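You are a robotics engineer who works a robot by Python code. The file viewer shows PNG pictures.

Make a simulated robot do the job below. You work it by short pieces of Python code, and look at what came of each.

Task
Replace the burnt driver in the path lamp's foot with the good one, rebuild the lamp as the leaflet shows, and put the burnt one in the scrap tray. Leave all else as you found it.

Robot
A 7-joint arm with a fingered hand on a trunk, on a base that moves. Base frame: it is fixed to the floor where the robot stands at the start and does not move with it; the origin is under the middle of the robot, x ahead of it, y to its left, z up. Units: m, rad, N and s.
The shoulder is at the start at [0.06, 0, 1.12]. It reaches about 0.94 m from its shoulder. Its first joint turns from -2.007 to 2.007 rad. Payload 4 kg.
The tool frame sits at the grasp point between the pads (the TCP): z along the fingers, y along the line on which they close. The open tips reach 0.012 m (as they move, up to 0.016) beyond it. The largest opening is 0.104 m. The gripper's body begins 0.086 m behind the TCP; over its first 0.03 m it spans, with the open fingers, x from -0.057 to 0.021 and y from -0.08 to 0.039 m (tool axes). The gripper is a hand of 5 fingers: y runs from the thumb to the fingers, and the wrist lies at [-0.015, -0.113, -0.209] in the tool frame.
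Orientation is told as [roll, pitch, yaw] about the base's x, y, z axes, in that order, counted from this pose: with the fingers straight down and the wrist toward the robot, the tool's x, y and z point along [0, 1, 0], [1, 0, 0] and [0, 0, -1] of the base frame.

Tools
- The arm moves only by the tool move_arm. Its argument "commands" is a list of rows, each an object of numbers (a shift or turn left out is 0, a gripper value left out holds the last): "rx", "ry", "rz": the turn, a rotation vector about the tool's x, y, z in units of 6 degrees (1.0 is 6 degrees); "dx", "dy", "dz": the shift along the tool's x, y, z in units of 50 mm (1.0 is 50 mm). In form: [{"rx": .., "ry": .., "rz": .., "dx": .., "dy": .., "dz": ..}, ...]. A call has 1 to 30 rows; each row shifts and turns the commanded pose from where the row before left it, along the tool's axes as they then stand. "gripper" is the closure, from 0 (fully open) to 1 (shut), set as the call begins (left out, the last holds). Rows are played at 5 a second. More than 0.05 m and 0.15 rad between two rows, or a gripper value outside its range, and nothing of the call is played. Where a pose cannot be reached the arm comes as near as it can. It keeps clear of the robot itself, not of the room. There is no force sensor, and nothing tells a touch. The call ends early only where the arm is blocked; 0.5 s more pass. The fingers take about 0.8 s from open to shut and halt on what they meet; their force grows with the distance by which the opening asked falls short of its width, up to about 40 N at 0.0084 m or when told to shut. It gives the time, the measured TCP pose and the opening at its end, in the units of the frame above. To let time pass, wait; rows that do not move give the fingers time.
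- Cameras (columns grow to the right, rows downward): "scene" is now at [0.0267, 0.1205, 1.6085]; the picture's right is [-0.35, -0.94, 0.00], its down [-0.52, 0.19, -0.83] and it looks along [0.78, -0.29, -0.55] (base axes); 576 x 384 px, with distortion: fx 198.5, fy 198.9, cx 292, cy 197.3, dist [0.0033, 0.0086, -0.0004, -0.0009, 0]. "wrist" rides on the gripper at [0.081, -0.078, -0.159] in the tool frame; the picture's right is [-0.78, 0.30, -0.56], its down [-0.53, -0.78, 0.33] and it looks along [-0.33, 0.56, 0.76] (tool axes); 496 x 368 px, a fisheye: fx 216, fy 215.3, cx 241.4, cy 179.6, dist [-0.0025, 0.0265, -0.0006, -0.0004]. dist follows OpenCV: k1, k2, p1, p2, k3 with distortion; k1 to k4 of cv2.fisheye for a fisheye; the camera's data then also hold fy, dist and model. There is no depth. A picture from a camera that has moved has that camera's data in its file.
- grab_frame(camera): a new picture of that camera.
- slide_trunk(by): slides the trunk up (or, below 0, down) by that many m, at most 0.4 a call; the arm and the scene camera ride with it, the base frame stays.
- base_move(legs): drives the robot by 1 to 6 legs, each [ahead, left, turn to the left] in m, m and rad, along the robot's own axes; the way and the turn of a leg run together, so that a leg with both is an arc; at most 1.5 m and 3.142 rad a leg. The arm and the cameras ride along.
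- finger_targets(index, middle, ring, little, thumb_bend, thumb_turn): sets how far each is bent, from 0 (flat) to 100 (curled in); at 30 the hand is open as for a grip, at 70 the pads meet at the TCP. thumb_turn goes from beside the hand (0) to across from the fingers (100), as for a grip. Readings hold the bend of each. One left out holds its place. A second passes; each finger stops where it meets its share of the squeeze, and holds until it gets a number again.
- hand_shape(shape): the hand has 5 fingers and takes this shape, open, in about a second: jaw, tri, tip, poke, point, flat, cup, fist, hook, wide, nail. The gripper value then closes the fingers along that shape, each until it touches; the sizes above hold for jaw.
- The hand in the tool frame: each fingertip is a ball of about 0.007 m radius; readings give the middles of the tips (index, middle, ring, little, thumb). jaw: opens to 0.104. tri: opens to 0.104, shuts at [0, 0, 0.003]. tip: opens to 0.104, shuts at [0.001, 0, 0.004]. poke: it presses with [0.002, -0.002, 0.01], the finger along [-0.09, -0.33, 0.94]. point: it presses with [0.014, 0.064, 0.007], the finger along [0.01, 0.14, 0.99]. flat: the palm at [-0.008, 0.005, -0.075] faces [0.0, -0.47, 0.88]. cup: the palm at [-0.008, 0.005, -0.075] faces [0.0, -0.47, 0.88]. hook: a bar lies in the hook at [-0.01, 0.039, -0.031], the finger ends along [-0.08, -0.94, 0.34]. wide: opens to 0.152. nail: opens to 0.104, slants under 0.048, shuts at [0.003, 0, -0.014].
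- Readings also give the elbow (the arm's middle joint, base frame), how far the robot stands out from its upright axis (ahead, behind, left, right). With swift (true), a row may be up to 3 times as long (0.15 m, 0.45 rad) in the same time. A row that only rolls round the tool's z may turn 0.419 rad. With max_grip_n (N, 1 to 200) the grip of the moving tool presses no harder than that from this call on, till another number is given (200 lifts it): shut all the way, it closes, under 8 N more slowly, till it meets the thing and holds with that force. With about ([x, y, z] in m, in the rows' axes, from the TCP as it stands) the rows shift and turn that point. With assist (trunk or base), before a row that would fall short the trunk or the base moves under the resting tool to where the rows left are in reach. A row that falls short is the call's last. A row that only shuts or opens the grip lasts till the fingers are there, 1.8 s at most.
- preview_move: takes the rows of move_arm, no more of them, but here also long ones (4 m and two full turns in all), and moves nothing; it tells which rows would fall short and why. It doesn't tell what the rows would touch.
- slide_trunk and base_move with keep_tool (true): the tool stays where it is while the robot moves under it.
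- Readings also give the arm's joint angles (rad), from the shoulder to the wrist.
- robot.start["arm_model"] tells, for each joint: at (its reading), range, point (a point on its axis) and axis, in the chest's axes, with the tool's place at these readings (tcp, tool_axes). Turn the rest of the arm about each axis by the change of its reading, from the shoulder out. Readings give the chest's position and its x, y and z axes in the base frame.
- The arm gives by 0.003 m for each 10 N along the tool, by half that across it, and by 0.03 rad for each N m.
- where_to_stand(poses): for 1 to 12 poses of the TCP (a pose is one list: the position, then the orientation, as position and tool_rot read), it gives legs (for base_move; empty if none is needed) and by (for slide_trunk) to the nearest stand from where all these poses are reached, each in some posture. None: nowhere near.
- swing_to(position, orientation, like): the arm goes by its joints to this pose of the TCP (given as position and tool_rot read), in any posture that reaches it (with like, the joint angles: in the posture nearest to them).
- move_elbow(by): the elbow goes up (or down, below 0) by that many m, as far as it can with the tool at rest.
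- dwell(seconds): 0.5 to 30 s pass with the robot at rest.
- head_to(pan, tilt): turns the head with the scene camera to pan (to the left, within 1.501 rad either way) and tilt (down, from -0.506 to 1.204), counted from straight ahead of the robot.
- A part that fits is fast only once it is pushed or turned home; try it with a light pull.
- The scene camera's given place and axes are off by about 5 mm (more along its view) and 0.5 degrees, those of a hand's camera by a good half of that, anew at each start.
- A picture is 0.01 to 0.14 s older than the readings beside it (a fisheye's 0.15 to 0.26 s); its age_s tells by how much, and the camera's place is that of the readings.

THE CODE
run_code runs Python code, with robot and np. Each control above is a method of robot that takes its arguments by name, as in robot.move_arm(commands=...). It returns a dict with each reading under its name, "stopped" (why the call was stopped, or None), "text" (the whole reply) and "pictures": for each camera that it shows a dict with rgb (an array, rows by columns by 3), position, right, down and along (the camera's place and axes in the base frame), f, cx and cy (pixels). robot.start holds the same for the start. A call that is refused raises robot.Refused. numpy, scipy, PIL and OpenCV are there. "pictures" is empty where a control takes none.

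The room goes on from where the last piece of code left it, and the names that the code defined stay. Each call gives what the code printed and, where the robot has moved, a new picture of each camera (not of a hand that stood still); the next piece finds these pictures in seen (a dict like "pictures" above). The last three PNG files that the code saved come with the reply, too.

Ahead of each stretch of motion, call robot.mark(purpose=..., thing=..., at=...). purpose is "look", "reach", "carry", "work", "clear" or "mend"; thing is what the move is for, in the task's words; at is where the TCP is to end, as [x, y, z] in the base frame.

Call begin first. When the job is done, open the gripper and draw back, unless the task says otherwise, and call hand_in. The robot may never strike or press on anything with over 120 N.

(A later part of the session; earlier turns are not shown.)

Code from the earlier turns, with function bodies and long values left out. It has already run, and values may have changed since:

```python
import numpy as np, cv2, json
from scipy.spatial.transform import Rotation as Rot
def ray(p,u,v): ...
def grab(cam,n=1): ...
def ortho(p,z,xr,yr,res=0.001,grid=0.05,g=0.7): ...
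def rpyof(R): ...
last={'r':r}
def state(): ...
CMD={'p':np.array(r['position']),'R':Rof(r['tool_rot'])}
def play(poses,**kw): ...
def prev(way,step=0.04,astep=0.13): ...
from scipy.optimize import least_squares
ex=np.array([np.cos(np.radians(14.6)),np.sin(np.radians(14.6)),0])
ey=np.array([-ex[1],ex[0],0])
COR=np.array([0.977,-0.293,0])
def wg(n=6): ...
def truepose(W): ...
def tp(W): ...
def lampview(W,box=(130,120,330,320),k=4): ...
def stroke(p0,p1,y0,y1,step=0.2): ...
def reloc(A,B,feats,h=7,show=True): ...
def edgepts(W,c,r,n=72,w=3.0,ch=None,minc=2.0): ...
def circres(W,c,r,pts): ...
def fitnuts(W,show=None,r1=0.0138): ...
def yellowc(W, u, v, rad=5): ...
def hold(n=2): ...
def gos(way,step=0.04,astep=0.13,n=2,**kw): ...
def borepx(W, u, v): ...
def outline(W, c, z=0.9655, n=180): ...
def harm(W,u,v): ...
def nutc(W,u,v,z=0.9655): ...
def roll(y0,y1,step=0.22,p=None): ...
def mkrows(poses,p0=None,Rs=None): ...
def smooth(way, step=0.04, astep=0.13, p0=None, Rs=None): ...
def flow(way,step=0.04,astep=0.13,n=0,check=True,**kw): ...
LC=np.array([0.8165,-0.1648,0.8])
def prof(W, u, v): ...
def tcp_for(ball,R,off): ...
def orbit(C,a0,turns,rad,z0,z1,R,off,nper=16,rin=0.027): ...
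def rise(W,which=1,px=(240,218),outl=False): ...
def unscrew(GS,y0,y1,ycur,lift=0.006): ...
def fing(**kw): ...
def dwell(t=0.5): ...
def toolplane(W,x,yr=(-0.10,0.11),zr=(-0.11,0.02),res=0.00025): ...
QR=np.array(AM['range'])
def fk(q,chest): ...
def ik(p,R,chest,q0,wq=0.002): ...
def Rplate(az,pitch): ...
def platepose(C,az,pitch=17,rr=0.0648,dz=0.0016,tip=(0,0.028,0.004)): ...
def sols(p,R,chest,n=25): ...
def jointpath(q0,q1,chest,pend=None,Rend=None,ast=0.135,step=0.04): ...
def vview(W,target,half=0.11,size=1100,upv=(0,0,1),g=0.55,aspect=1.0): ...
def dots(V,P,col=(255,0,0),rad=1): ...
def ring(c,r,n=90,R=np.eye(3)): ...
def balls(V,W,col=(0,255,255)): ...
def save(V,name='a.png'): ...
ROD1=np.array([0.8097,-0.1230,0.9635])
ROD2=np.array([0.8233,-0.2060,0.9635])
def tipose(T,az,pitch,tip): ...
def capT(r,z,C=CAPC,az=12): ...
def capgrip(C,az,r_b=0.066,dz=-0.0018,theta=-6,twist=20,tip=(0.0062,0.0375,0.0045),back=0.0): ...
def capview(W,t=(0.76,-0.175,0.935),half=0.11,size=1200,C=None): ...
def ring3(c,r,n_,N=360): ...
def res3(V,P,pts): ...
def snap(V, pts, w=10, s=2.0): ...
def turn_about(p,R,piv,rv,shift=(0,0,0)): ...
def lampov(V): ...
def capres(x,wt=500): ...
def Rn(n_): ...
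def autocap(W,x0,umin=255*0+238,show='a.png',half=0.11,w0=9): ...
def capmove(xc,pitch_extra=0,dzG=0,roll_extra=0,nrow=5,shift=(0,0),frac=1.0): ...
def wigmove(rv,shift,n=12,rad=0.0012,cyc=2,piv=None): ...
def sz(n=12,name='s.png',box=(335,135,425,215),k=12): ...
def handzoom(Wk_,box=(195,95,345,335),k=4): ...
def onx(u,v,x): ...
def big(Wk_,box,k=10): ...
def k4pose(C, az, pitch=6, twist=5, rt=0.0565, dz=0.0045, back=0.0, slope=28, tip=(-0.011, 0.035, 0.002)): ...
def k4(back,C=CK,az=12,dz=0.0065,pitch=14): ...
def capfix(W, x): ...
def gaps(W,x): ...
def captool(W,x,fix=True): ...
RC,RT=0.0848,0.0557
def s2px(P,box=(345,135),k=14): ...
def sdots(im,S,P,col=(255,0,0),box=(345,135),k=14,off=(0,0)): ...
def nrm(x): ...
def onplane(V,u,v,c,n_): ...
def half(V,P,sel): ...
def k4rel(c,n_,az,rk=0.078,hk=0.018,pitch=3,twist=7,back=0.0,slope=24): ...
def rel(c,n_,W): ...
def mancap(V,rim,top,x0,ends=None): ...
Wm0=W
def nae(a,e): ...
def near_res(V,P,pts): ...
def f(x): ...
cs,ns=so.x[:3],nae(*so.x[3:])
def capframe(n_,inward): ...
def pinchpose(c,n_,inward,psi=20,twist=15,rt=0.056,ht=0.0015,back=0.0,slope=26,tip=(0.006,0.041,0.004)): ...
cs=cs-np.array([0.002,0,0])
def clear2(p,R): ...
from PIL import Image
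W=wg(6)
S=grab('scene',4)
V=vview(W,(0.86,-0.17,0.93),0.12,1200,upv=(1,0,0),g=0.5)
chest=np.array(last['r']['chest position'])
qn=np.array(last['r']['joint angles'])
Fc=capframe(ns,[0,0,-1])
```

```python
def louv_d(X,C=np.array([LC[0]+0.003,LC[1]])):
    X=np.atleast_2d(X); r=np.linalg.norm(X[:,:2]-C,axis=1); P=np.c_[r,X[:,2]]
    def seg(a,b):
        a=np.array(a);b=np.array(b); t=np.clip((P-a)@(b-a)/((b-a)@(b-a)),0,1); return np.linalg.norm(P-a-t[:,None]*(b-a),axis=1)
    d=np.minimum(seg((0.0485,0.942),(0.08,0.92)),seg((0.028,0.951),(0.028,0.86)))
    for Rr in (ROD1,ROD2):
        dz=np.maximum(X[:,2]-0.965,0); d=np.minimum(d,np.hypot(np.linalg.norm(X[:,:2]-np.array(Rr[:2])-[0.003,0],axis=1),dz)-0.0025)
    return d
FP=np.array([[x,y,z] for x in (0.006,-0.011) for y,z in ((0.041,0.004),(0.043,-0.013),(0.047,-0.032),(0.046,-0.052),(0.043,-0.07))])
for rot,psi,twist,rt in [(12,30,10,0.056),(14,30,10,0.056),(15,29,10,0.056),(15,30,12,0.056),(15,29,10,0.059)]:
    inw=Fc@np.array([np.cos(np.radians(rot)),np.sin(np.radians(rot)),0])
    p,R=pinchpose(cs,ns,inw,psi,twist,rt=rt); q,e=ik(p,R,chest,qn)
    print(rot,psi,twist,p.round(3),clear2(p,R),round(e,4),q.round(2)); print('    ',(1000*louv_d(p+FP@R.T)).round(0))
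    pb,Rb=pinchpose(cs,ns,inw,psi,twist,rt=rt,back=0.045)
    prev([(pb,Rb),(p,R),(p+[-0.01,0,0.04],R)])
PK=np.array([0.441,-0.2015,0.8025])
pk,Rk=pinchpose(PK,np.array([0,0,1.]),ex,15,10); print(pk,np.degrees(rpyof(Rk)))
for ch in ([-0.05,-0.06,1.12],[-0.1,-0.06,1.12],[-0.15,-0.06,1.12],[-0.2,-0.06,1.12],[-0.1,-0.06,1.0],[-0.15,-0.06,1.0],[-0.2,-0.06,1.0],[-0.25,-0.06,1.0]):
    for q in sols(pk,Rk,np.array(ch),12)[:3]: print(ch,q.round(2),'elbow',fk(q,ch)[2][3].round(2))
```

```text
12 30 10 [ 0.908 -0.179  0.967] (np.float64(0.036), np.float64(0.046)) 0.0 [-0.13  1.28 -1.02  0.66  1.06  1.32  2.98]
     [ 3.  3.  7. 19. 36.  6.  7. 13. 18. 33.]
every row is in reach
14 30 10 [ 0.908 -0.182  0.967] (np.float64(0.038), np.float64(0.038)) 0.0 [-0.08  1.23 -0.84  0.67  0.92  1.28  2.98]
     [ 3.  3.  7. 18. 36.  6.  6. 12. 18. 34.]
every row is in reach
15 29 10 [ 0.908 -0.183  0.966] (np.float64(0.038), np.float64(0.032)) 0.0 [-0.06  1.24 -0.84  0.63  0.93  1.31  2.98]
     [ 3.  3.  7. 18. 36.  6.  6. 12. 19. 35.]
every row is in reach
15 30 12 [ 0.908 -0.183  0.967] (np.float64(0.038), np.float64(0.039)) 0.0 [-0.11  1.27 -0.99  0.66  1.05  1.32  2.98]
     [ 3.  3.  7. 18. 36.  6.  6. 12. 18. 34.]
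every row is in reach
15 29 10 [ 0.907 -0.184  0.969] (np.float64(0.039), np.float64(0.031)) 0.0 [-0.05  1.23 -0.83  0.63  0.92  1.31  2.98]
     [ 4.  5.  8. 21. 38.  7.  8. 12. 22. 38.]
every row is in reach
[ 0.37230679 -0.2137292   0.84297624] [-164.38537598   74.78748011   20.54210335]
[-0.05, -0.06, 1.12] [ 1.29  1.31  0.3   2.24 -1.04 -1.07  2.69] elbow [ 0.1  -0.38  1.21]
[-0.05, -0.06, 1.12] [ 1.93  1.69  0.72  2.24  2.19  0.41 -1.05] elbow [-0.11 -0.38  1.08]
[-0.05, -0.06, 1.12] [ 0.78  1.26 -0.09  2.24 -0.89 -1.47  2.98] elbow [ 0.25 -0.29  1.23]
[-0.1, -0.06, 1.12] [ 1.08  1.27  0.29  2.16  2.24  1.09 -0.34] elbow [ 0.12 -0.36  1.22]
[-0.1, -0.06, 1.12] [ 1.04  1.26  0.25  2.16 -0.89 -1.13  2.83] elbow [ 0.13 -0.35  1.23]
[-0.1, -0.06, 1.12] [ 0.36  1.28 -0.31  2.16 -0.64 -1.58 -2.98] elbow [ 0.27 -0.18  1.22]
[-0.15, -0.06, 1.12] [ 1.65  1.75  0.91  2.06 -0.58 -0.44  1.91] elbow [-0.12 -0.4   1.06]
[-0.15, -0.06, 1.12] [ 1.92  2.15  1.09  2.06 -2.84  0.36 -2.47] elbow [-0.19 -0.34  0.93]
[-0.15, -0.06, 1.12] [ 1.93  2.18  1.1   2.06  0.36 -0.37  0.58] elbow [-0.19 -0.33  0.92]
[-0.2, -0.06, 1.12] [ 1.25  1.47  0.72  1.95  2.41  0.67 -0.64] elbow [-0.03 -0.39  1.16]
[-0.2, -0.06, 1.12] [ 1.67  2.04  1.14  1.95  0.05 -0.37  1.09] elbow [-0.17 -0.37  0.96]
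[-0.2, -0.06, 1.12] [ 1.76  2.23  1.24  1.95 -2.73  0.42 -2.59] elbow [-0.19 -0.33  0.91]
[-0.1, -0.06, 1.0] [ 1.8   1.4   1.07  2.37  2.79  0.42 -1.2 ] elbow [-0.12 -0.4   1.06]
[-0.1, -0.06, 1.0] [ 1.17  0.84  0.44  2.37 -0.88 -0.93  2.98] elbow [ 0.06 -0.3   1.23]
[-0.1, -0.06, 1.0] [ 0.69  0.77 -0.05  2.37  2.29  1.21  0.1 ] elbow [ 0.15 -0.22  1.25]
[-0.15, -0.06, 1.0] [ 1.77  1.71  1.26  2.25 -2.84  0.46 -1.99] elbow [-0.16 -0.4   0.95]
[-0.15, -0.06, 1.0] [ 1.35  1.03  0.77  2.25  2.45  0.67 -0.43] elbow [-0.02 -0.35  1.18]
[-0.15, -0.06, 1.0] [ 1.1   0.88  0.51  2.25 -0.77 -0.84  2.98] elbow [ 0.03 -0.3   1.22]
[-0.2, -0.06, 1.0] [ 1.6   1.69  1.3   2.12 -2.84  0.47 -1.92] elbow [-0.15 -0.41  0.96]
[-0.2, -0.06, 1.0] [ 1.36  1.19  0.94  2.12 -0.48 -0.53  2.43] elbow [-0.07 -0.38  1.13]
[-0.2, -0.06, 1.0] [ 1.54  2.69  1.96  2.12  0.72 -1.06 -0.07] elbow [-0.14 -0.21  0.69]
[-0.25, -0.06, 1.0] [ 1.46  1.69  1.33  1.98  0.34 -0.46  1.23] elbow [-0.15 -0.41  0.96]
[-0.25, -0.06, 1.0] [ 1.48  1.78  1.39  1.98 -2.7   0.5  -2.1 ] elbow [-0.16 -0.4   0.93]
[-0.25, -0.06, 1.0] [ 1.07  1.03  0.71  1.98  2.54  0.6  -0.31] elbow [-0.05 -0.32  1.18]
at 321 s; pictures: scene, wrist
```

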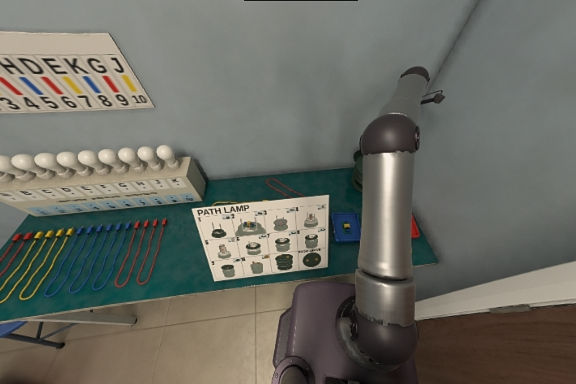

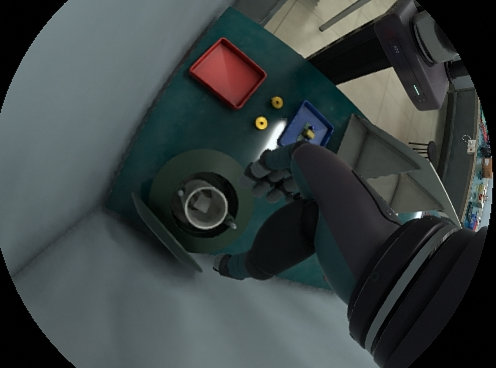

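```python
rot,psi,twist=14,30,8
inw=Fc@np.array([np.cos(np.radians(rot)),np.sin(np.radians(rot)),0])
pg,Rg=pinchpose(cs,ns,inw,psi,twist,rt=0.056,ht=0.0055)
pb,_=pinchpose(cs,ns,inw,psi,twist,rt=0.056,ht=0.0045,back=0.042,slope=28)
print(pg.round(4),pb.round(4),clear2(pg,Rg),(1000*louv_d(pg+FP@Rg.T)).round(0),(1000*louv_d(pb+FP@Rg.T)).round(0))
ps=smooth([(pb+[-0.02,0.002,0.022],Rg),(pb,Rg,0.02)],0.035,0.11)
print(min(min(clear2(*a)) for a in ps), robot.preview_move(commands=mkrows(ps))['text'][:60], min(louv_d(p+FP@R.T).min() for p,R in ps))
robot.mark(purpose='mend',thing='the fallen cap',at=pg.tolist())
fing(index=44,middle=44,ring=95,little=96,thumb_bend=80)
play(ps+[ps[-1]]*2)
print(last['r']['bend'],last['r']['fingertips'])
wg(2); W=wg(6); Wr0=W; tp(W)
V=vview(W,(0.88,-0.17,0.95),0.10,1200,upv=(1,0,0),g=0.5); balls(V,W)
dots(V,ring3(cs,RC,ns,160)); dots(V,ring3(cs+0.014*ns,RT,ns,100),(0,255,0)); lampov(V); save(V,'a.png')
```

```text
[ 0.9114 -0.1828  0.9685] [ 0.8797 -0.182   0.9968] (np.float64(0.036), np.float64(0.03)) [ 6.  6. 11. 18. 35.  9.  9. 15. 20. 35.] [16. 22. 35. 47. 60. 19. 24. 37. 44. 56.]
0.039 every row is in reach
fingertips at the last pose, as now be 0.015902598848259494
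bend [44.0, 44.0, 77.0, 74.0, 80.0, 100.0] open 0.0172 
  tips [[0.0055, 0.0411, 0.004], [-0.011, 0.0414, 0.0037], [-0.0259, -0.0058, -0.0155], [-0.0381, -0.0011, -0.014], [0.0058, 0.0104, -0.0044]] 
  span [0.0318 0.0362 0.0373 0.0464]
t 325.2 pos [0.8822, -0.182, 0.9986] rpy [-11.1  47.5 157.8] open 0.0172 stopped None
   q [-0.054, 1.038, -0.6, 0.859, 0.688, 1.192, 2.953] elbow [0.482, -0.0441, 1.2972] bend [44.0, 44.0, 95.0, 87.0, 80.0, 100.0]
   err mm [ 2.5 -0.   1.8] deg [ 0.03 -0.25 -0.29]
[44.0, 44.0, 95.0, 87.0, 80.0, 100.0] [[0.0055, 0.0411, 0.004], [-0.011, 0.0414, 0.0037], [-0.0241, -0.0153, -0.0548], [-0.0322, -0.0176, -0.0414], [0.0058, 0.0104, -0.0044]]
true [ 0.8823 -0.1833  0.9985] [-10.97  47.54 157.81] minus cmd [ 2.6 -1.3  1.8]
at 325 s; pictures: scene, wrist, a.png
```

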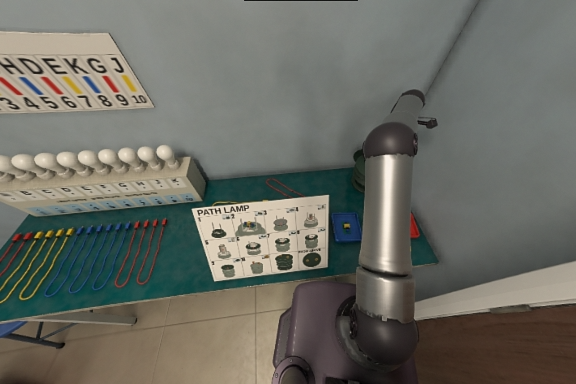

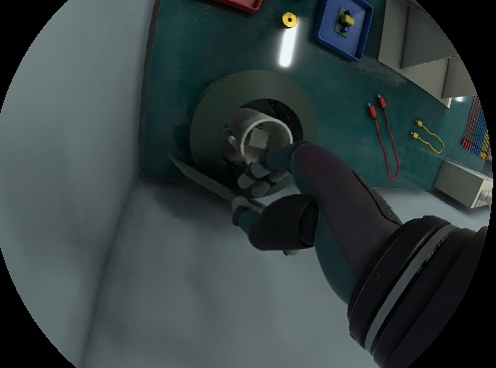

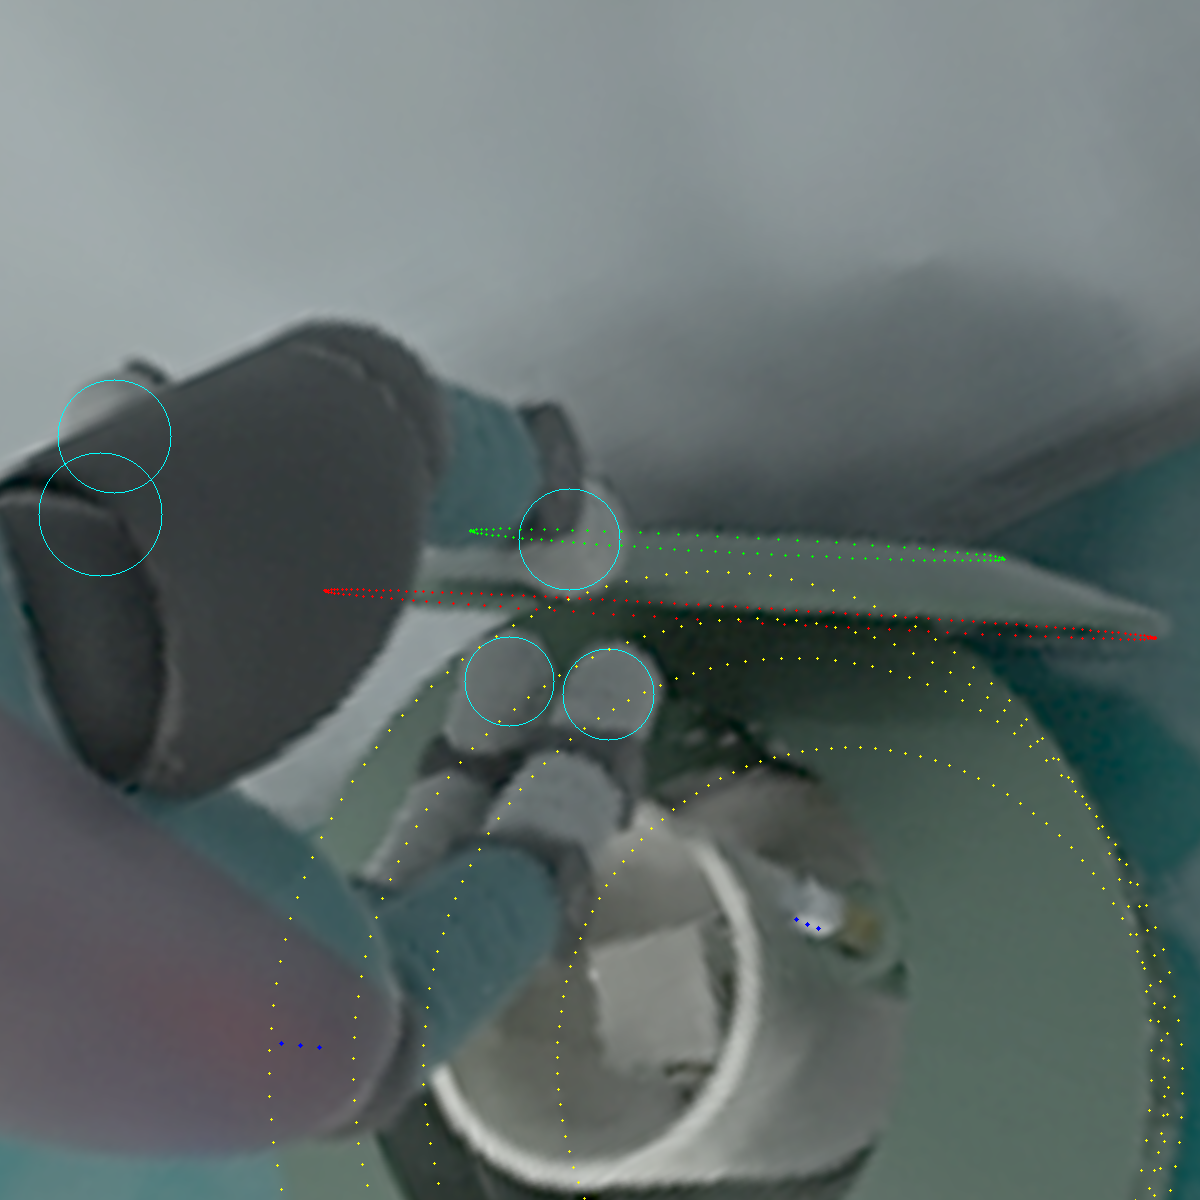

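```python
e_=np.array([0.0015,-0.0005,0.001])
way=[(pinchpose(cs,ns,inw,psi,twist,rt=r_,ht=h_)[0]-e_,Rg,0.01) for r_,h_ in [(0.080,-0.0085),(0.067,-0.001),(0.0545,0.0068)]]
for w in way: print((1000*louv_d(w[0]+e_+FP@Rg.T)).round(0))
robot.mark(purpose='mend',thing='the fallen cap',at=way[-1][0].tolist())
ps=smooth(way); play(ps+[ps[-1]]*2)
print(last['r']['bend'],last['r']['fingertips'])
wg(2); W=wg(6); Wr1=W; tp(W)
V=vview(W,(0.88,-0.17,0.94),0.10,1200,upv=(1,0,0),g=0.5); balls(V,W)
dots(V,ring3(cs,RC,ns,160)); dots(V,ring3(cs+0.014*ns,RT,ns,100),(0,255,0)); lampov(V); save(V,'a.png')
```

```text
[11. 13. 23. 37. 49. 13. 16. 25. 41. 48.]
[ 7. 11. 12. 29. 41. 10. 13. 14. 29. 42.]
[ 6.  6. 12. 17. 33.  9. 10. 15. 19. 34.]
t 327.2 pos [0.9115, -0.1812, 0.9698] rpy [-11.2  47.  157.7] open 0.0172 stopped None
   q [0.002, 1.18, -0.583, 0.646, 0.698, 1.239, 3.018] elbow [0.5056, -0.0585, 1.2525] bend [44.0, 44.0, 95.0, 96.0, 80.0, 100.0]
   err mm [-0.1  1.2  3.3] deg [ 0.33  0.18 -0.33]
[44.0, 44.0, 95.0, 96.0, 80.0, 100.0] [[0.0055, 0.0411, 0.004], [-0.0101, 0.0413, 0.0034], [-0.0241, -0.0153, -0.0548], [-0.0356, -0.013, -0.0599], [0.0058, 0.0104, -0.0044]]
true [ 0.9129 -0.1835  0.9689] [-11.18  47.06 157.58] minus cmd [ 1.3 -1.1  2.4]
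at 327 s; pictures: scene, wrist, a.png
```

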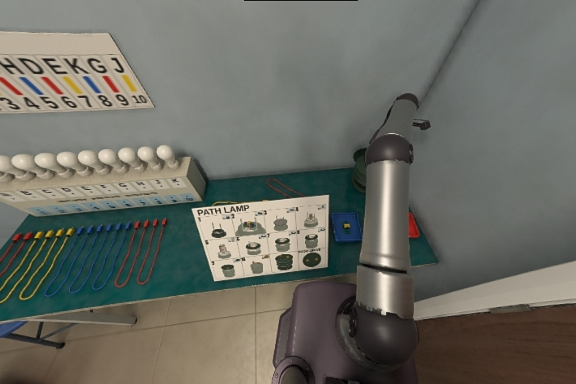

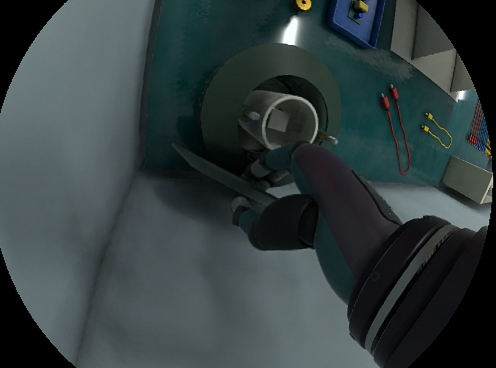

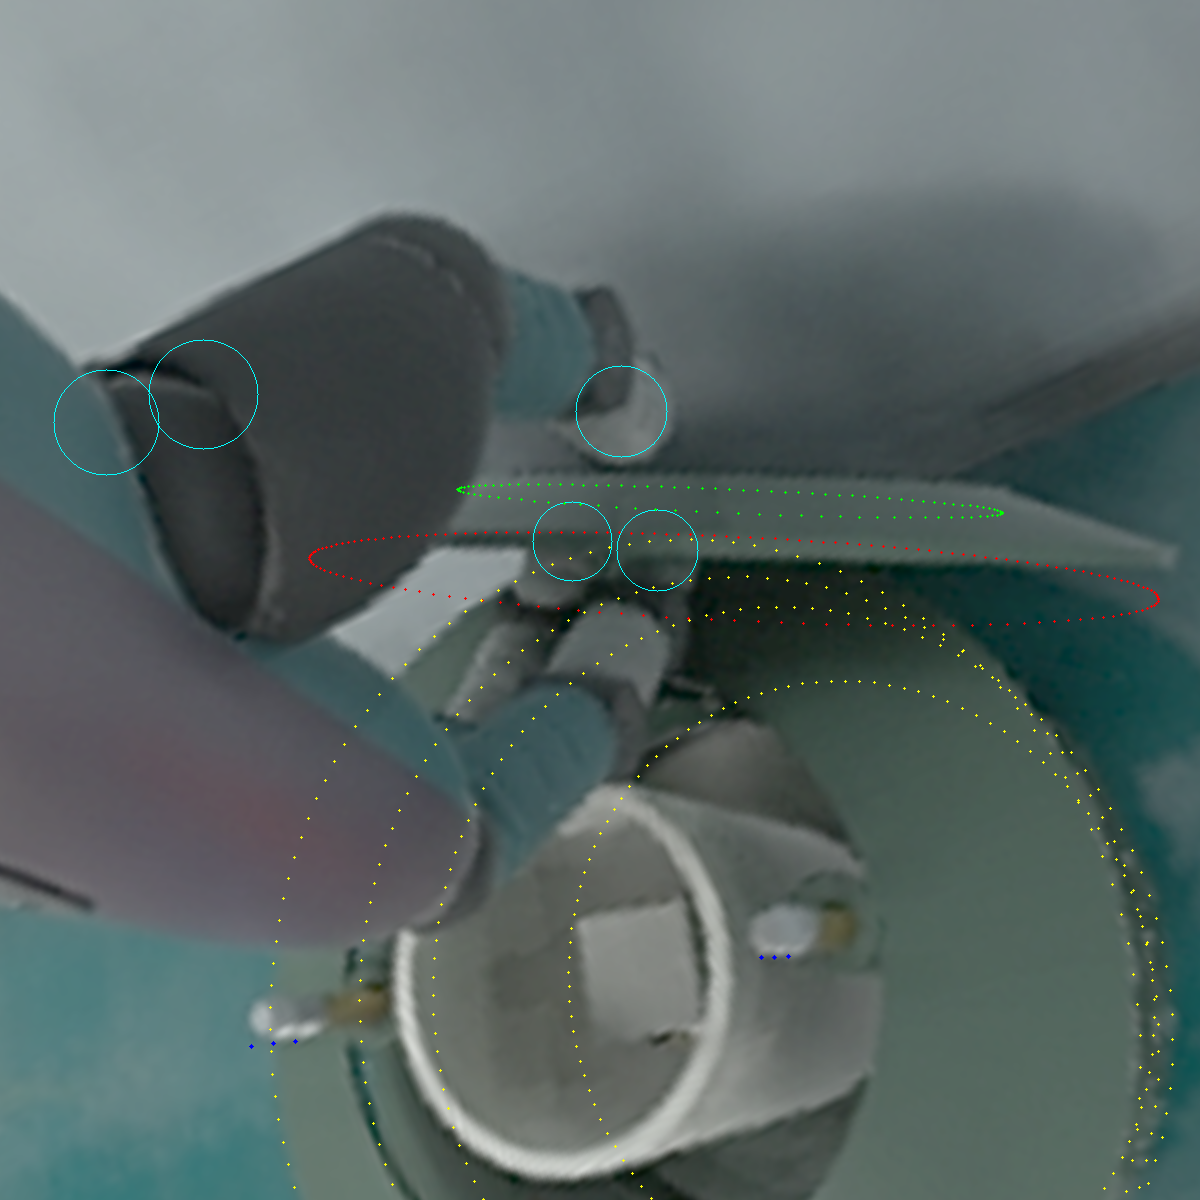

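```python
robot.mark(purpose='mend',thing='the fallen cap',at=CMD['p'].tolist())
fing(thumb_bend=84)
def capv(W,t=(0.88,-0.17,0.94),half=0.10,name='a.png',upv=(1,0,0)):
    V=vview(W,t,half,1200,upv=upv,g=0.5,aspect=0.7); balls(V,W); save(V,name); return V
wg(2); W=wg(4); capv(W)
```

```text
bend [44.0, 45.0, 95.0, 96.0, 84.0, 100.0] open 0.0128 
  tips [[0.0055, 0.0411, 0.004], [-0.0107, 0.0402, 0.0027], [-0.0241, -0.0153, -0.0548], [-0.0354, -0.0132, -0.0613], [0.0066, 0.0169, -0.0102]] 
  span [0.0281 0.0318 0.063  0.0727]
at 329 s; pictures: scene, wrist, a.png
```

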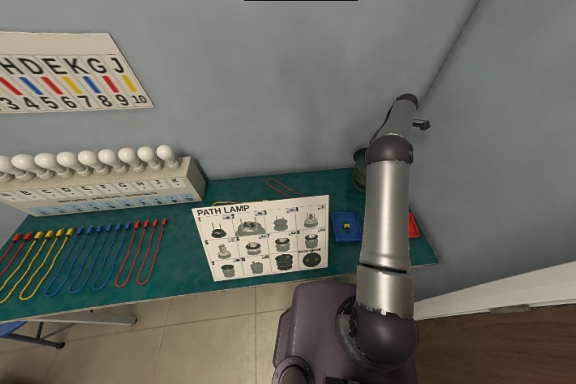

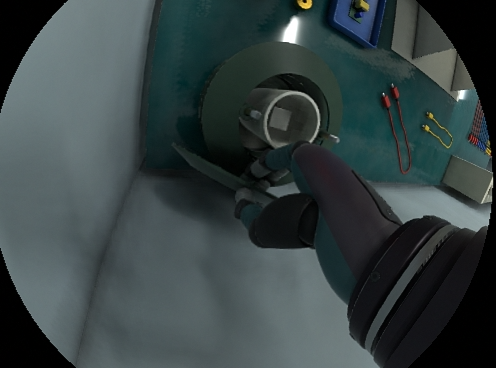

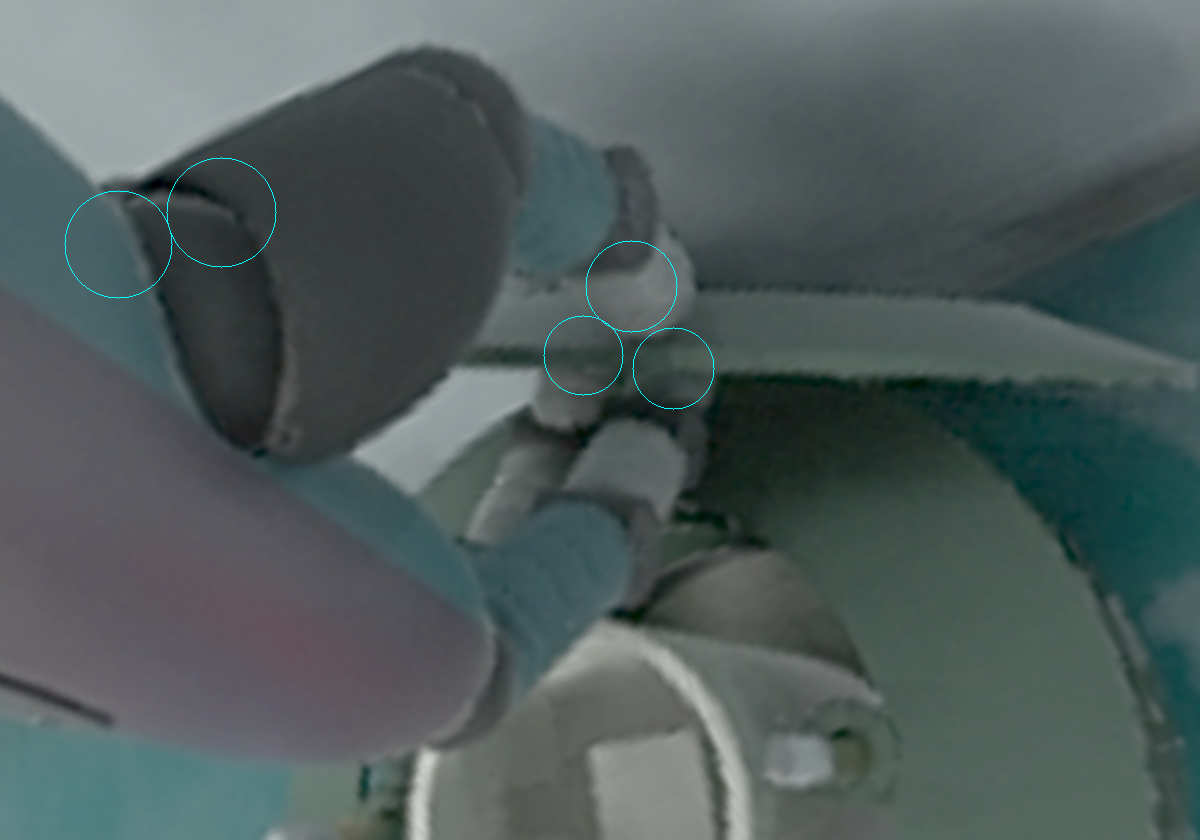

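```python
fing(index=60,middle=50)
wg(2); W=wg(4); capv(W)
```

```text
bend [50.0, 47.0, 95.0, 96.0, 81.0, 100.0] open 0.0066 
  tips [[0.0081, 0.0306, 0.0052], [-0.0103, 0.0348, 0.0064], [-0.0241, -0.0153, -0.0548], [-0.0354, -0.0132, -0.0613], [0.0037, 0.015, -0.0076]] 
  span [0.0207 0.028  0.0626 0.0722]
at 330 s; pictures: scene, wrist, a.png
```

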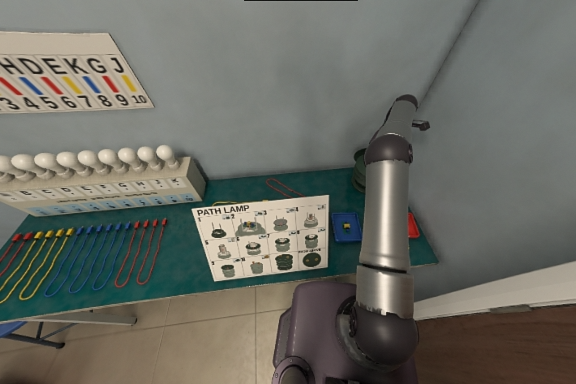

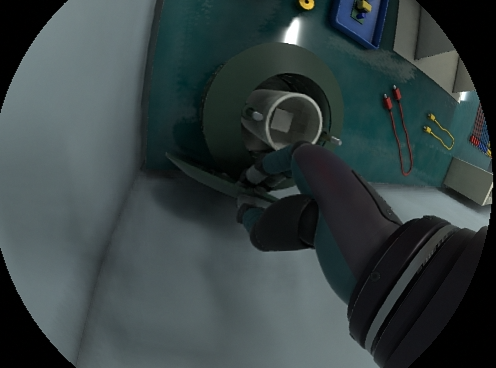

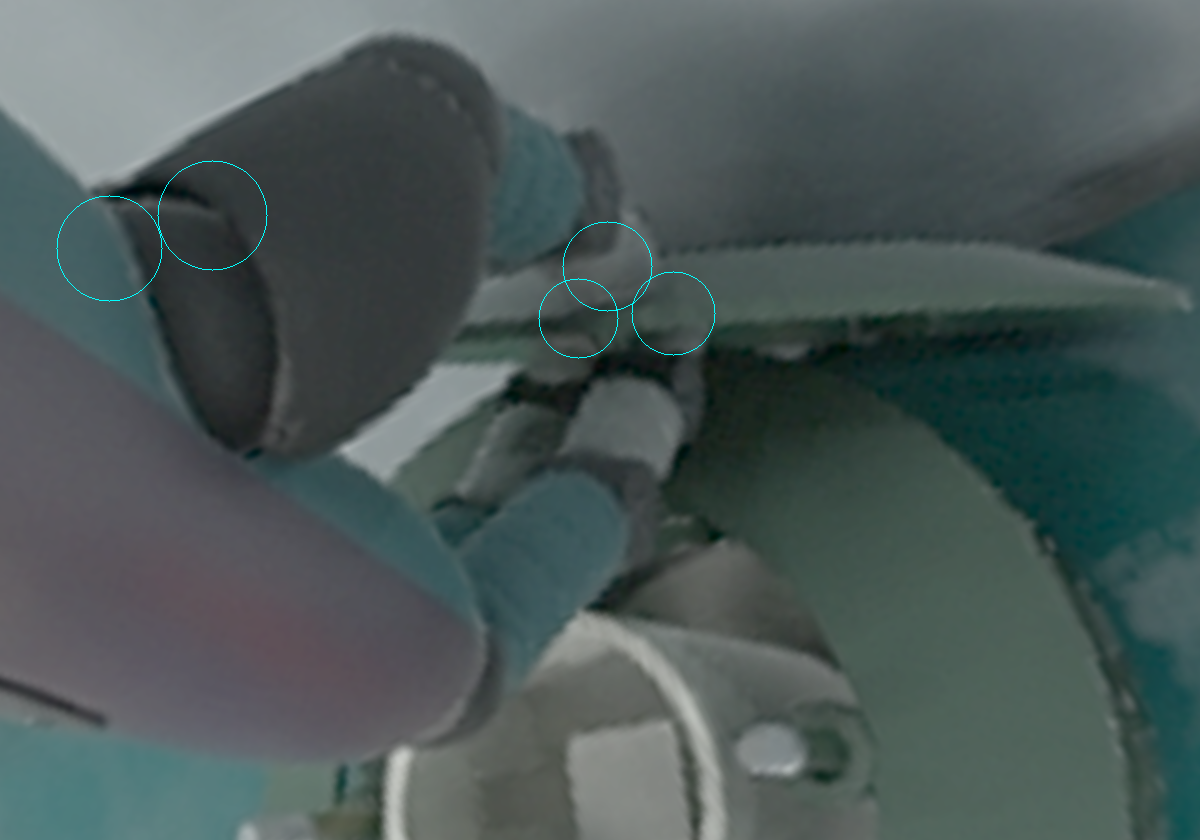

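```python
p0=CMD['p'].copy()
robot.mark(purpose='mend',thing='the fallen cap',at=(p0+[-0.008,0,0.045]).tolist())
gos([(p0+[-0.002,0,0.012],Rg,0.006),(p0+[-0.008,0,0.045],Rg,0.012)],n=2)
print(last['r']['bend'],last['r']['fingertips'])
wg(2); W=wg(6); Wr2=W; capv(W,(0.88,-0.17,0.975),0.12)
```

```text
t 332.2 pos [0.9039, -0.1824, 1.0123] rpy [-10.6  47.2 158.3] open 0.0063 stopped None
   q [-0.017, 1.115, -0.637, 0.665, 0.719, 1.3, 3.009] elbow [0.4971, -0.0564, 1.2719] bend [49.0, 46.0, 95.0, 96.0, 83.0, 100.0]
   err mm [ 0.3 -0.   0.8] deg [-0.15  0.13 -0.22]
[49.0, 46.0, 95.0, 96.0, 83.0, 100.0] [[0.0077, 0.0315, 0.0052], [-0.0104, 0.0362, 0.0066], [-0.0241, -0.0153, -0.0548], [-0.0354, -0.0132, -0.0613], [0.0053, 0.0179, -0.0082]]
at 332 s; pictures: scene, wrist, a.png
```

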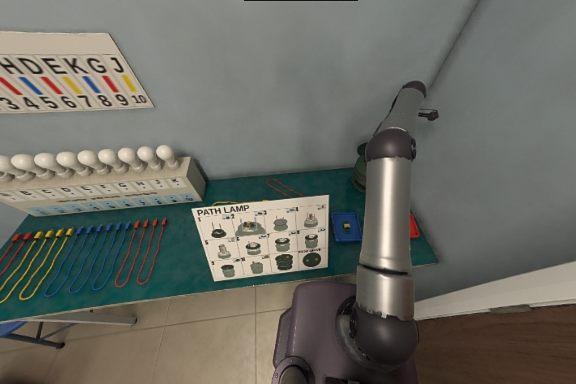

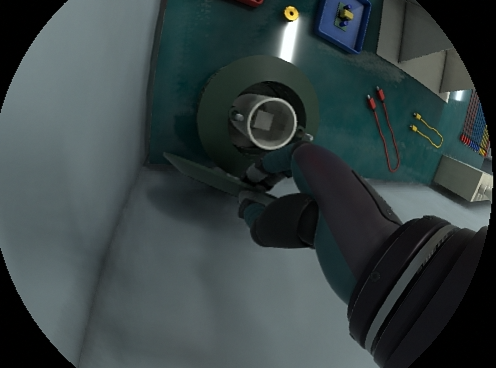

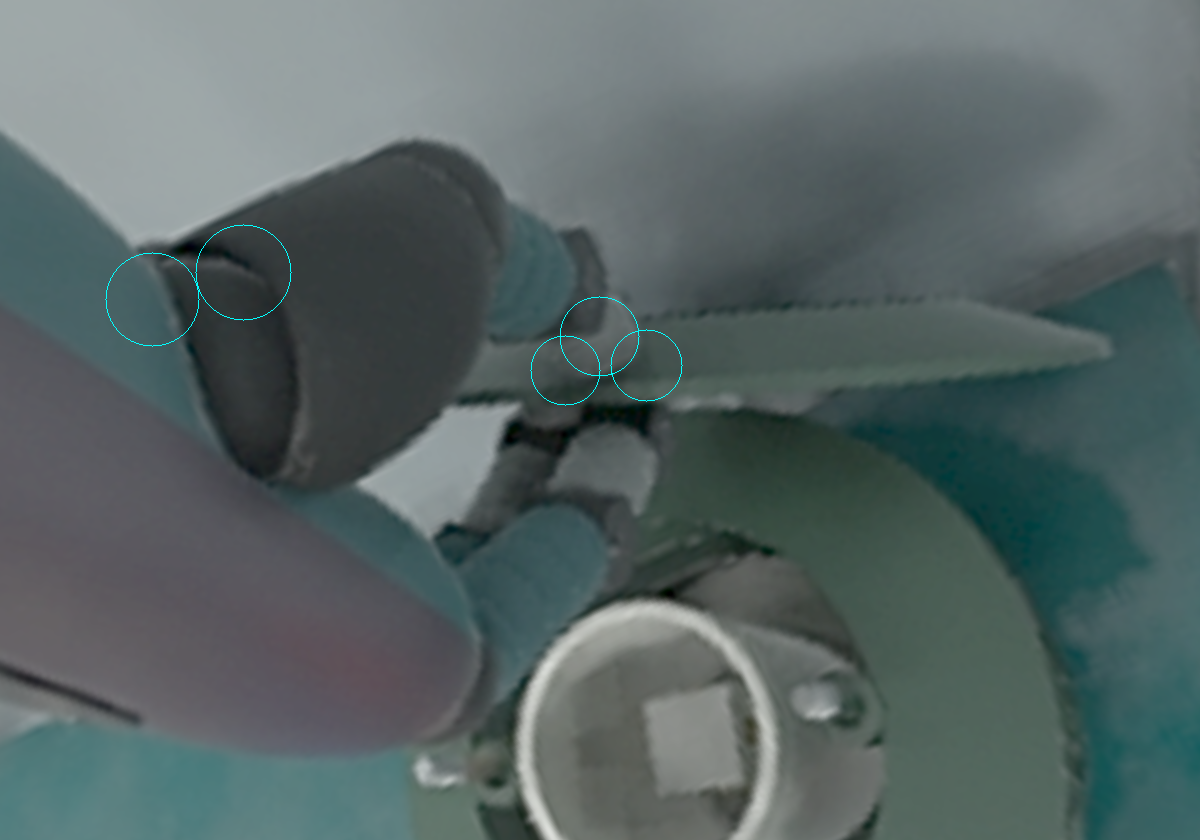

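```python
V=vview(Wr2,(0.88,-0.17,0.975),0.12,1200,upv=(1,0,0),g=0.5,aspect=0.7)
o=V['position']; d1=ray(V,1108,360)[1]; d2=ray(V,450,406)[1]; n1=np.cross(d1,d2); n1/=np.linalg.norm(n1); n1*=np.sign(n1[0])
pt,Rt_=truepose(Wr2); itip=pt+Rt_@np.array(last['r']['fingertips'][0])
print('plane normal',n1.round(3),'tip h',round((itip-o)@n1,4))
def f(x):
    c=x; dR=ray(V,1113,352)[1]; dT=ray(V,965,302)[1]
    def dist(cc,d): v=cc-o; v=v-n1*(v@n1); dd=d-n1*(d@n1); dd/=np.linalg.norm(dd); return np.linalg.norm(v-dd*(v@dd))
    v=itip-c; return [(c-o)@n1,dist(c,dR)-RC,0.5*(dist(c,dT)-RT),np.linalg.norm(v-n1*(v@n1))-0.058]
so=least_squares(f,cs+[0,0,0.043]); c1=so.x; print(c1.round(4),so.fun.round(4))
P=ring3(c1,RC,n1,120); print('wall',((COR-P)@ex).min().round(4),'low',P[:,2].min().round(4),'louv',louv_d(P).min().round(4))
dots(V,P); dots(V,ring3(c1+0.014*n1,RT,n1,90),(0,255,0)); save(V)
cT=Rt_.T@(c1-pt); nT=Rt_.T@n1; print('in tool',cT.round(4),nT.round(3),'psi',np.degrees(np.arcsin(nT[2])).round(1))
# bushes: where the rays to the two bumps cross the bush circle
for u,v in ((705,400),(785,404)):
    d=ray(V,u,v)[1]; dd=d-n1*(d@n1); dd/=np.linalg.norm(dd); w=np.cross(n1,dd); print('bump offset from centre',round((o-c1)@w,4))
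```

```text
plane normal [ 0.951 -0.073  0.301] tip h 0.0051
[ 0.8995 -0.1787  0.9275] [-0.     -0.0001  0.0001  0.    ]
wall 0.0095 low 0.8467 louv 0.0326
in tool [0.0061 0.0662 0.0519] [-0.196 -0.839  0.508] psi 30.5
bump offset from centre 0.0043
bump offset from centre -0.0145
at 332 s; pictures: a.png
```

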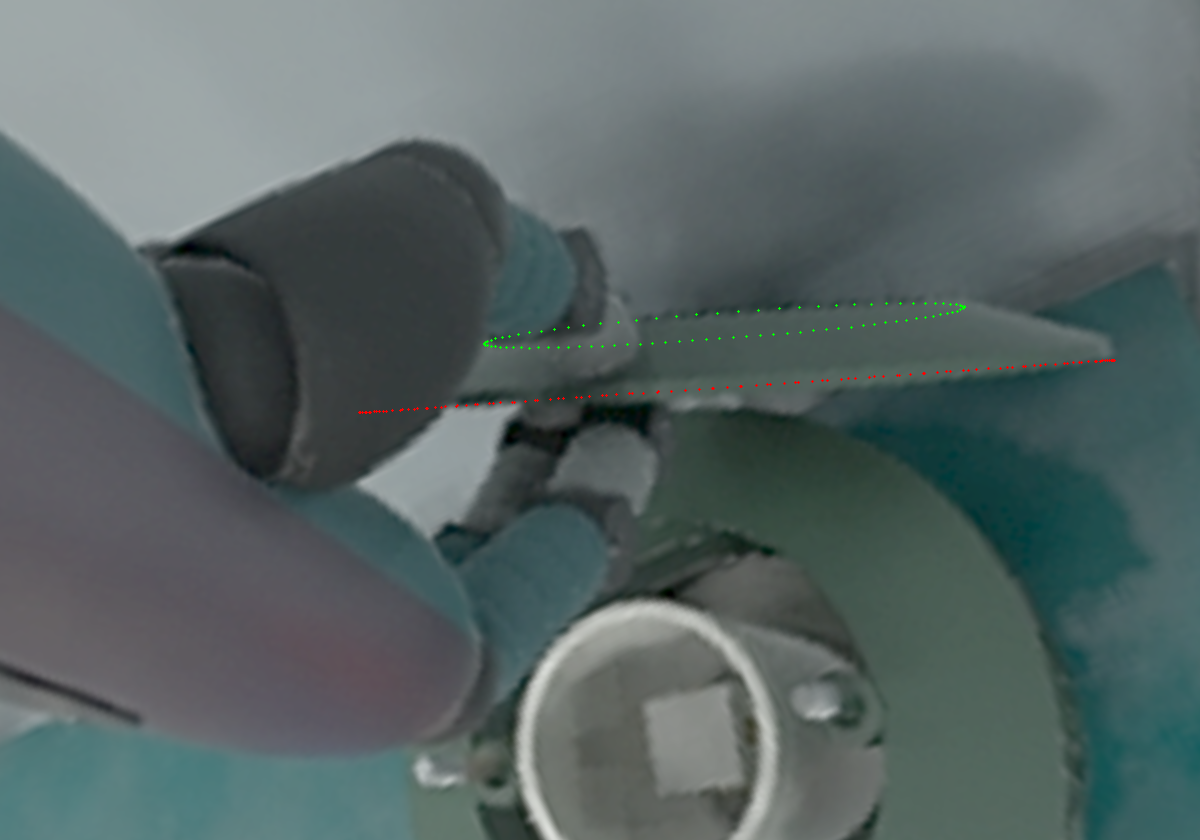

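```python
Image.fromarray(ortho(Wm0,0.0,(-0.9,0.6),(-0.9,0.6),0.002,0.2)).save('f.png')
def bycap(c,az,tilt,roll=0.0,cT_=None,nT_=None):
    # tool pose that puts the held cap's centre at c, its inward line (grip->centre) at azimuth az, pitched down by tilt
    cT_=cT if cT_ is None else cT_; nT_=nT if nT_ is None else nT_
    Ft=capframe(nT_,cT_-np.array([0.003,0.032,0.005]))
    Fw=Rot.from_euler('ZYX',[az,tilt,roll],degrees=True).as_matrix()
    R=Fw@Ft.T; return np.array(c)-R@cT_,R
Ft=capframe(nT,cT-np.array([0.003,0.032,0.005])); print('now',Rot.from_matrix(Rt_@Ft).as_euler('ZYX',degrees=True).round(1))
for az in (14,30,45):
  pk,Rk=bycap(PK,az,0); print('az',az,pk.round(3),'tool z',Rk[:,2].round(2),'wrist',(pk+Rk@[-0.015,-0.113,-0.209]).round(3),clear2(pk,Rk))
  for ch in ([-0.15,-0.06,1.12],[-0.22,-0.06,1.12],[-0.22,-0.15,1.12],[-0.22,0.0,1.12]):
    q,e=ik(pk,Rk,np.array(ch),np.array([0.5,1.25,0,2.0,-0.6,-1.3,2.9])); q2,e2=ik(pk,Rk,np.array(ch),np.array([0.5,1.25,0,2.0,2.4,1.3,-0.2]))
    print('  ',ch,round(e,3),q.round(2),fk(q,ch)[2][3].round(2),'|',round(e2,3),q2.round(2))
```

```text
now [ 2.  72.4  6.1]
az 14 [ 0.365 -0.223  0.833] tool z [0.85 0.14 0.51] wrist [ 0.133 -0.273  0.825] (np.float64(0.529), np.float64(0.106))
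   [-0.15, -0.06, 1.12] 0.03 [ 1.52  1.7   0.67  1.85 -1.57 -0.74  2.98] [-0.07 -0.41  1.08] | 0.0 [ 0.72  1.42 -0.04  1.83  2.12  1.56  0.12]
   [-0.22, -0.06, 1.12] 0.04 [ 1.45  1.83  0.87  1.71 -1.57 -0.55  2.98] [-0.12 -0.4   1.03] | 0.0 [0.65 1.42 0.02 1.68 2.19 1.43 0.22]
   [-0.22, -0.15, 1.12] 0.0 [ 0.84  1.51  0.41  1.81 -1.   -1.19  2.98] [ 0.07 -0.41  1.14] | 0.0 [0.55 1.43 0.14 1.81 2.34 1.43 0.03]
   [-0.22, 0.0, 1.12] 0.142 [ 1.52  1.82  0.91  1.66 -1.57 -0.49  2.98] [-0.14 -0.34  1.03] | 0.0 [ 0.7   1.43 -0.05  1.56  2.11  1.43  0.36]
az 30 [ 0.374 -0.243  0.833] tool z [0.78 0.37 0.51] wrist [ 0.164 -0.355  0.825] (np.float64(0.528), np.float64(0.039))
   [-0.15, -0.06, 1.12] 0.302 [ 1.42  1.59  0.6   1.79 -1.57 -0.8   2.98] [-0.04 -0.41  1.11] | 0.0 [ 0.69  1.44 -0.19  1.6   1.86  1.63  0.36]
   [-0.22, -0.06, 1.12] 0.32 [ 1.42  1.74  0.85  1.68 -1.57 -0.52  2.98] [-0.11 -0.4   1.06] | 0.0 [ 0.62  1.46 -0.15  1.43  1.92  1.52  0.49]
   [-0.22, -0.15, 1.12] 0.165 [ 1.3   1.76  0.82  1.73 -1.57 -0.57  2.98] [-0.07 -0.48  1.05] | 0.0 [ 0.54  1.42 -0.03  1.61  2.01  1.45  0.31]
   [-0.22, 0.0, 1.12] 0.424 [ 1.48  1.74  0.89  1.63 -1.57 -0.46  2.98] [-0.13 -0.34  1.06] | 0.0 [ 0.68  1.51 -0.22  1.27  1.89  1.57  0.62]
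az 45 [ 0.387 -0.259  0.833] tool z [0.66 0.56 0.51] wrist [ 0.213 -0.421  0.825] (np.float64(0.524), np.float64(-0.013))
   [-0.15, -0.06, 1.12] 0.546 [ 1.25  1.49  0.45  1.69 -1.57 -0.96  2.98] [ 0.02 -0.39  1.15] | 0.0 [ 0.65  1.52 -0.32  1.3   1.7   1.76  0.55]
   [-0.22, -0.06, 1.12] 0.58 [ 1.34  1.64  0.79  1.62 -1.57 -0.55  2.98] [-0.08 -0.4   1.09] | 0.0 [ 0.6   1.57 -0.29  1.09  1.78  1.68  0.72]
   [-0.22, -0.15, 1.12] 0.426 [ 1.24  1.67  0.78  1.68 -1.57 -0.58  2.98] [-0.05 -0.48  1.09] | 0.0 [ 0.49  1.48 -0.19  1.34  1.81  1.58  0.55]
   [-0.22, 0.0, 1.12] 0.684 [ 1.4   1.65  0.82  1.57 -1.57 -0.5   2.98] [-0.1  -0.34  1.09] | 0.0 [ 0.68  1.65 -0.36  0.86  1.78  1.73  0.86]
at 332 s; pictures: f.png
```

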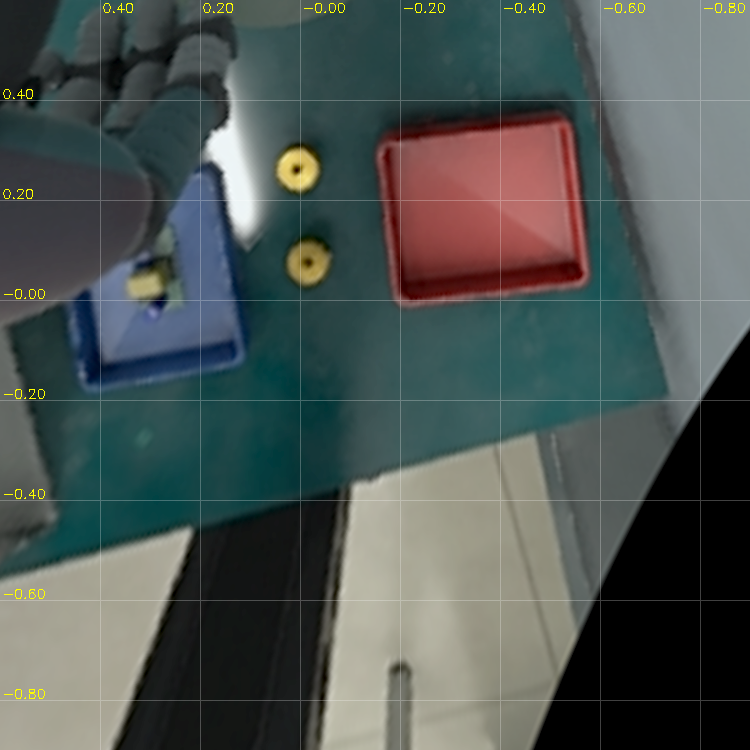

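```python
def capclear(ps):
    out=[]
    for p,R in ps:
        c=p+R@cT; n_=R@nT; P=np.vstack([ring3(c,r_,n_,60) for r_ in (RC,0.06,0.04,0.02)])
        out.append((((COR-P)@ex).min(),louv_d(P).min(),min(clear2(p,R))))
    return np.array(out).round(3)
way=[bycap((0.890,-0.178,0.975),4,70,5)+(0.02,),bycap((0.870,-0.176,1.03),8,63,3)+(0.025,),bycap((0.82,-0.175,1.065),12,54,0)+(0.03,),bycap((0.75,-0.175,1.065),14,48,0)+(0.03,)]
ps=smooth(way,0.03,0.08); print(len(ps),capclear(ps).T)
t=robot.preview_move(commands=mkrows(ps))['text']; print(t.split('\n')[0])
if t.startswith('every') and capclear(ps).min()>0.007:
    robot.mark(purpose='carry',thing='the cap',at=ps[-1][0].tolist())
    play(ps); print(last['r']['bend'],last['r']['fingertips'])
    wg(2); W=wg(6); Wr3=W; pt,Rt_=truepose(W)
    V=vview(W,pt+Rt_@cT,0.11,1200,upv=Rt_@nT,g=0.5,aspect=0.7); balls(V,W); dots(V,ring3(pt+Rt_@cT,RC,Rt_@nT,120)); save(V)
```

```text
11 [[0.012 0.016 0.02  0.023 0.03  0.039 0.053 0.07  0.089 0.11  0.133]
 [0.007 0.009 0.012 0.017 0.028 0.039 0.046 0.05  0.046 0.039 0.043]
 [0.031 0.032 0.032 0.032 0.034 0.035 0.037 0.04  0.044 0.048 0.053]]
every row is in reach
at 332 s; pictures: scene, wrist
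```

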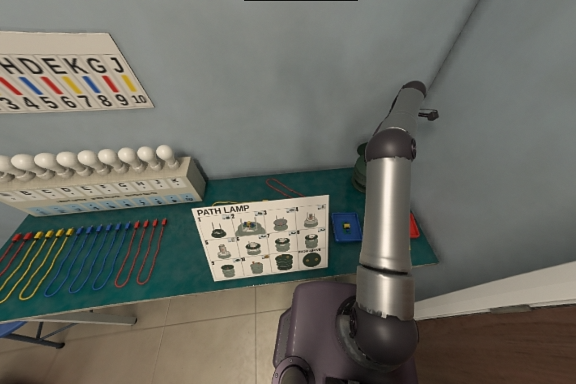

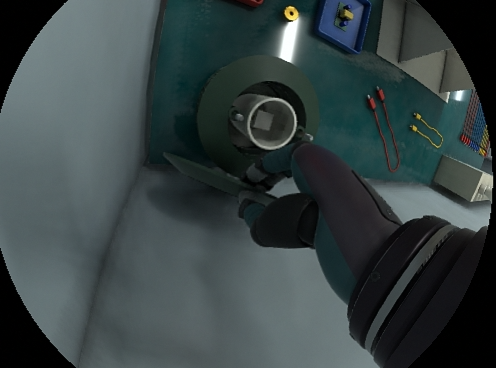

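```python
way=[bycap((0.8935,-0.178,0.975),4,70,5)+(0.02,),bycap((0.872,-0.176,1.03),8,63,3)+(0.025,),bycap((0.82,-0.175,1.065),12,54,0)+(0.03,),bycap((0.75,-0.175,1.065),14,48,0)+(0.03,)]
ps=smooth(way,0.03,0.08); print(len(ps),capclear(ps).T)
t=robot.preview_move(commands=mkrows(ps))['text']; print(t.split('\n')[0])
if t.startswith('every') and capclear(ps).min()>0.006:
    robot.mark(purpose='carry',thing='the cap',at=ps[-1][0].tolist())
    play(ps); print(last['r']['bend'],last['r']['fingertips'])
    wg(2); W=wg(6); Wr3=W; pt,Rt_=truepose(W)
    V=vview(W,pt+Rt_@cT,0.11,1200,upv=Rt_@nT,g=0.5,aspect=0.7); balls(V,W); dots(V,ring3(pt+Rt_@cT,RC,Rt_@nT,120)); save(V)
```

```text
10 [[0.011 0.014 0.017 0.023 0.032 0.046 0.065 0.085 0.109 0.133]
 [0.01  0.013 0.019 0.023 0.035 0.044 0.051 0.047 0.04  0.043]
 [0.031 0.031 0.031 0.032 0.034 0.036 0.039 0.043 0.048 0.053]]
every row is in reach
t 335.0 pos [0.7199, -0.1844, 1.1438] rpy [-28.2  70.1 160. ] open 0.0074 stopped None
   q [-0.07, 0.283, -0.555, 1.742, 0.82, 0.836, 2.175] elbow [0.2805, -0.0568, 1.4587] bend [49.0, 51.0, 95.0, 96.0, 85.0, 100.0]
   err mm [-1.6  0.5  0. ] deg [ 0.19  0.14 -0.13]
[49.0, 51.0, 95.0, 96.0, 85.0, 100.0] [[0.0078, 0.0332, 0.0046], [-0.0103, 0.0299, 0.0068], [-0.0241, -0.0153, -0.0548], [-0.0354, -0.0132, -0.0613], [0.006, 0.0215, -0.0138]]
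at 335 s; pictures: scene, wrist, a.png
```

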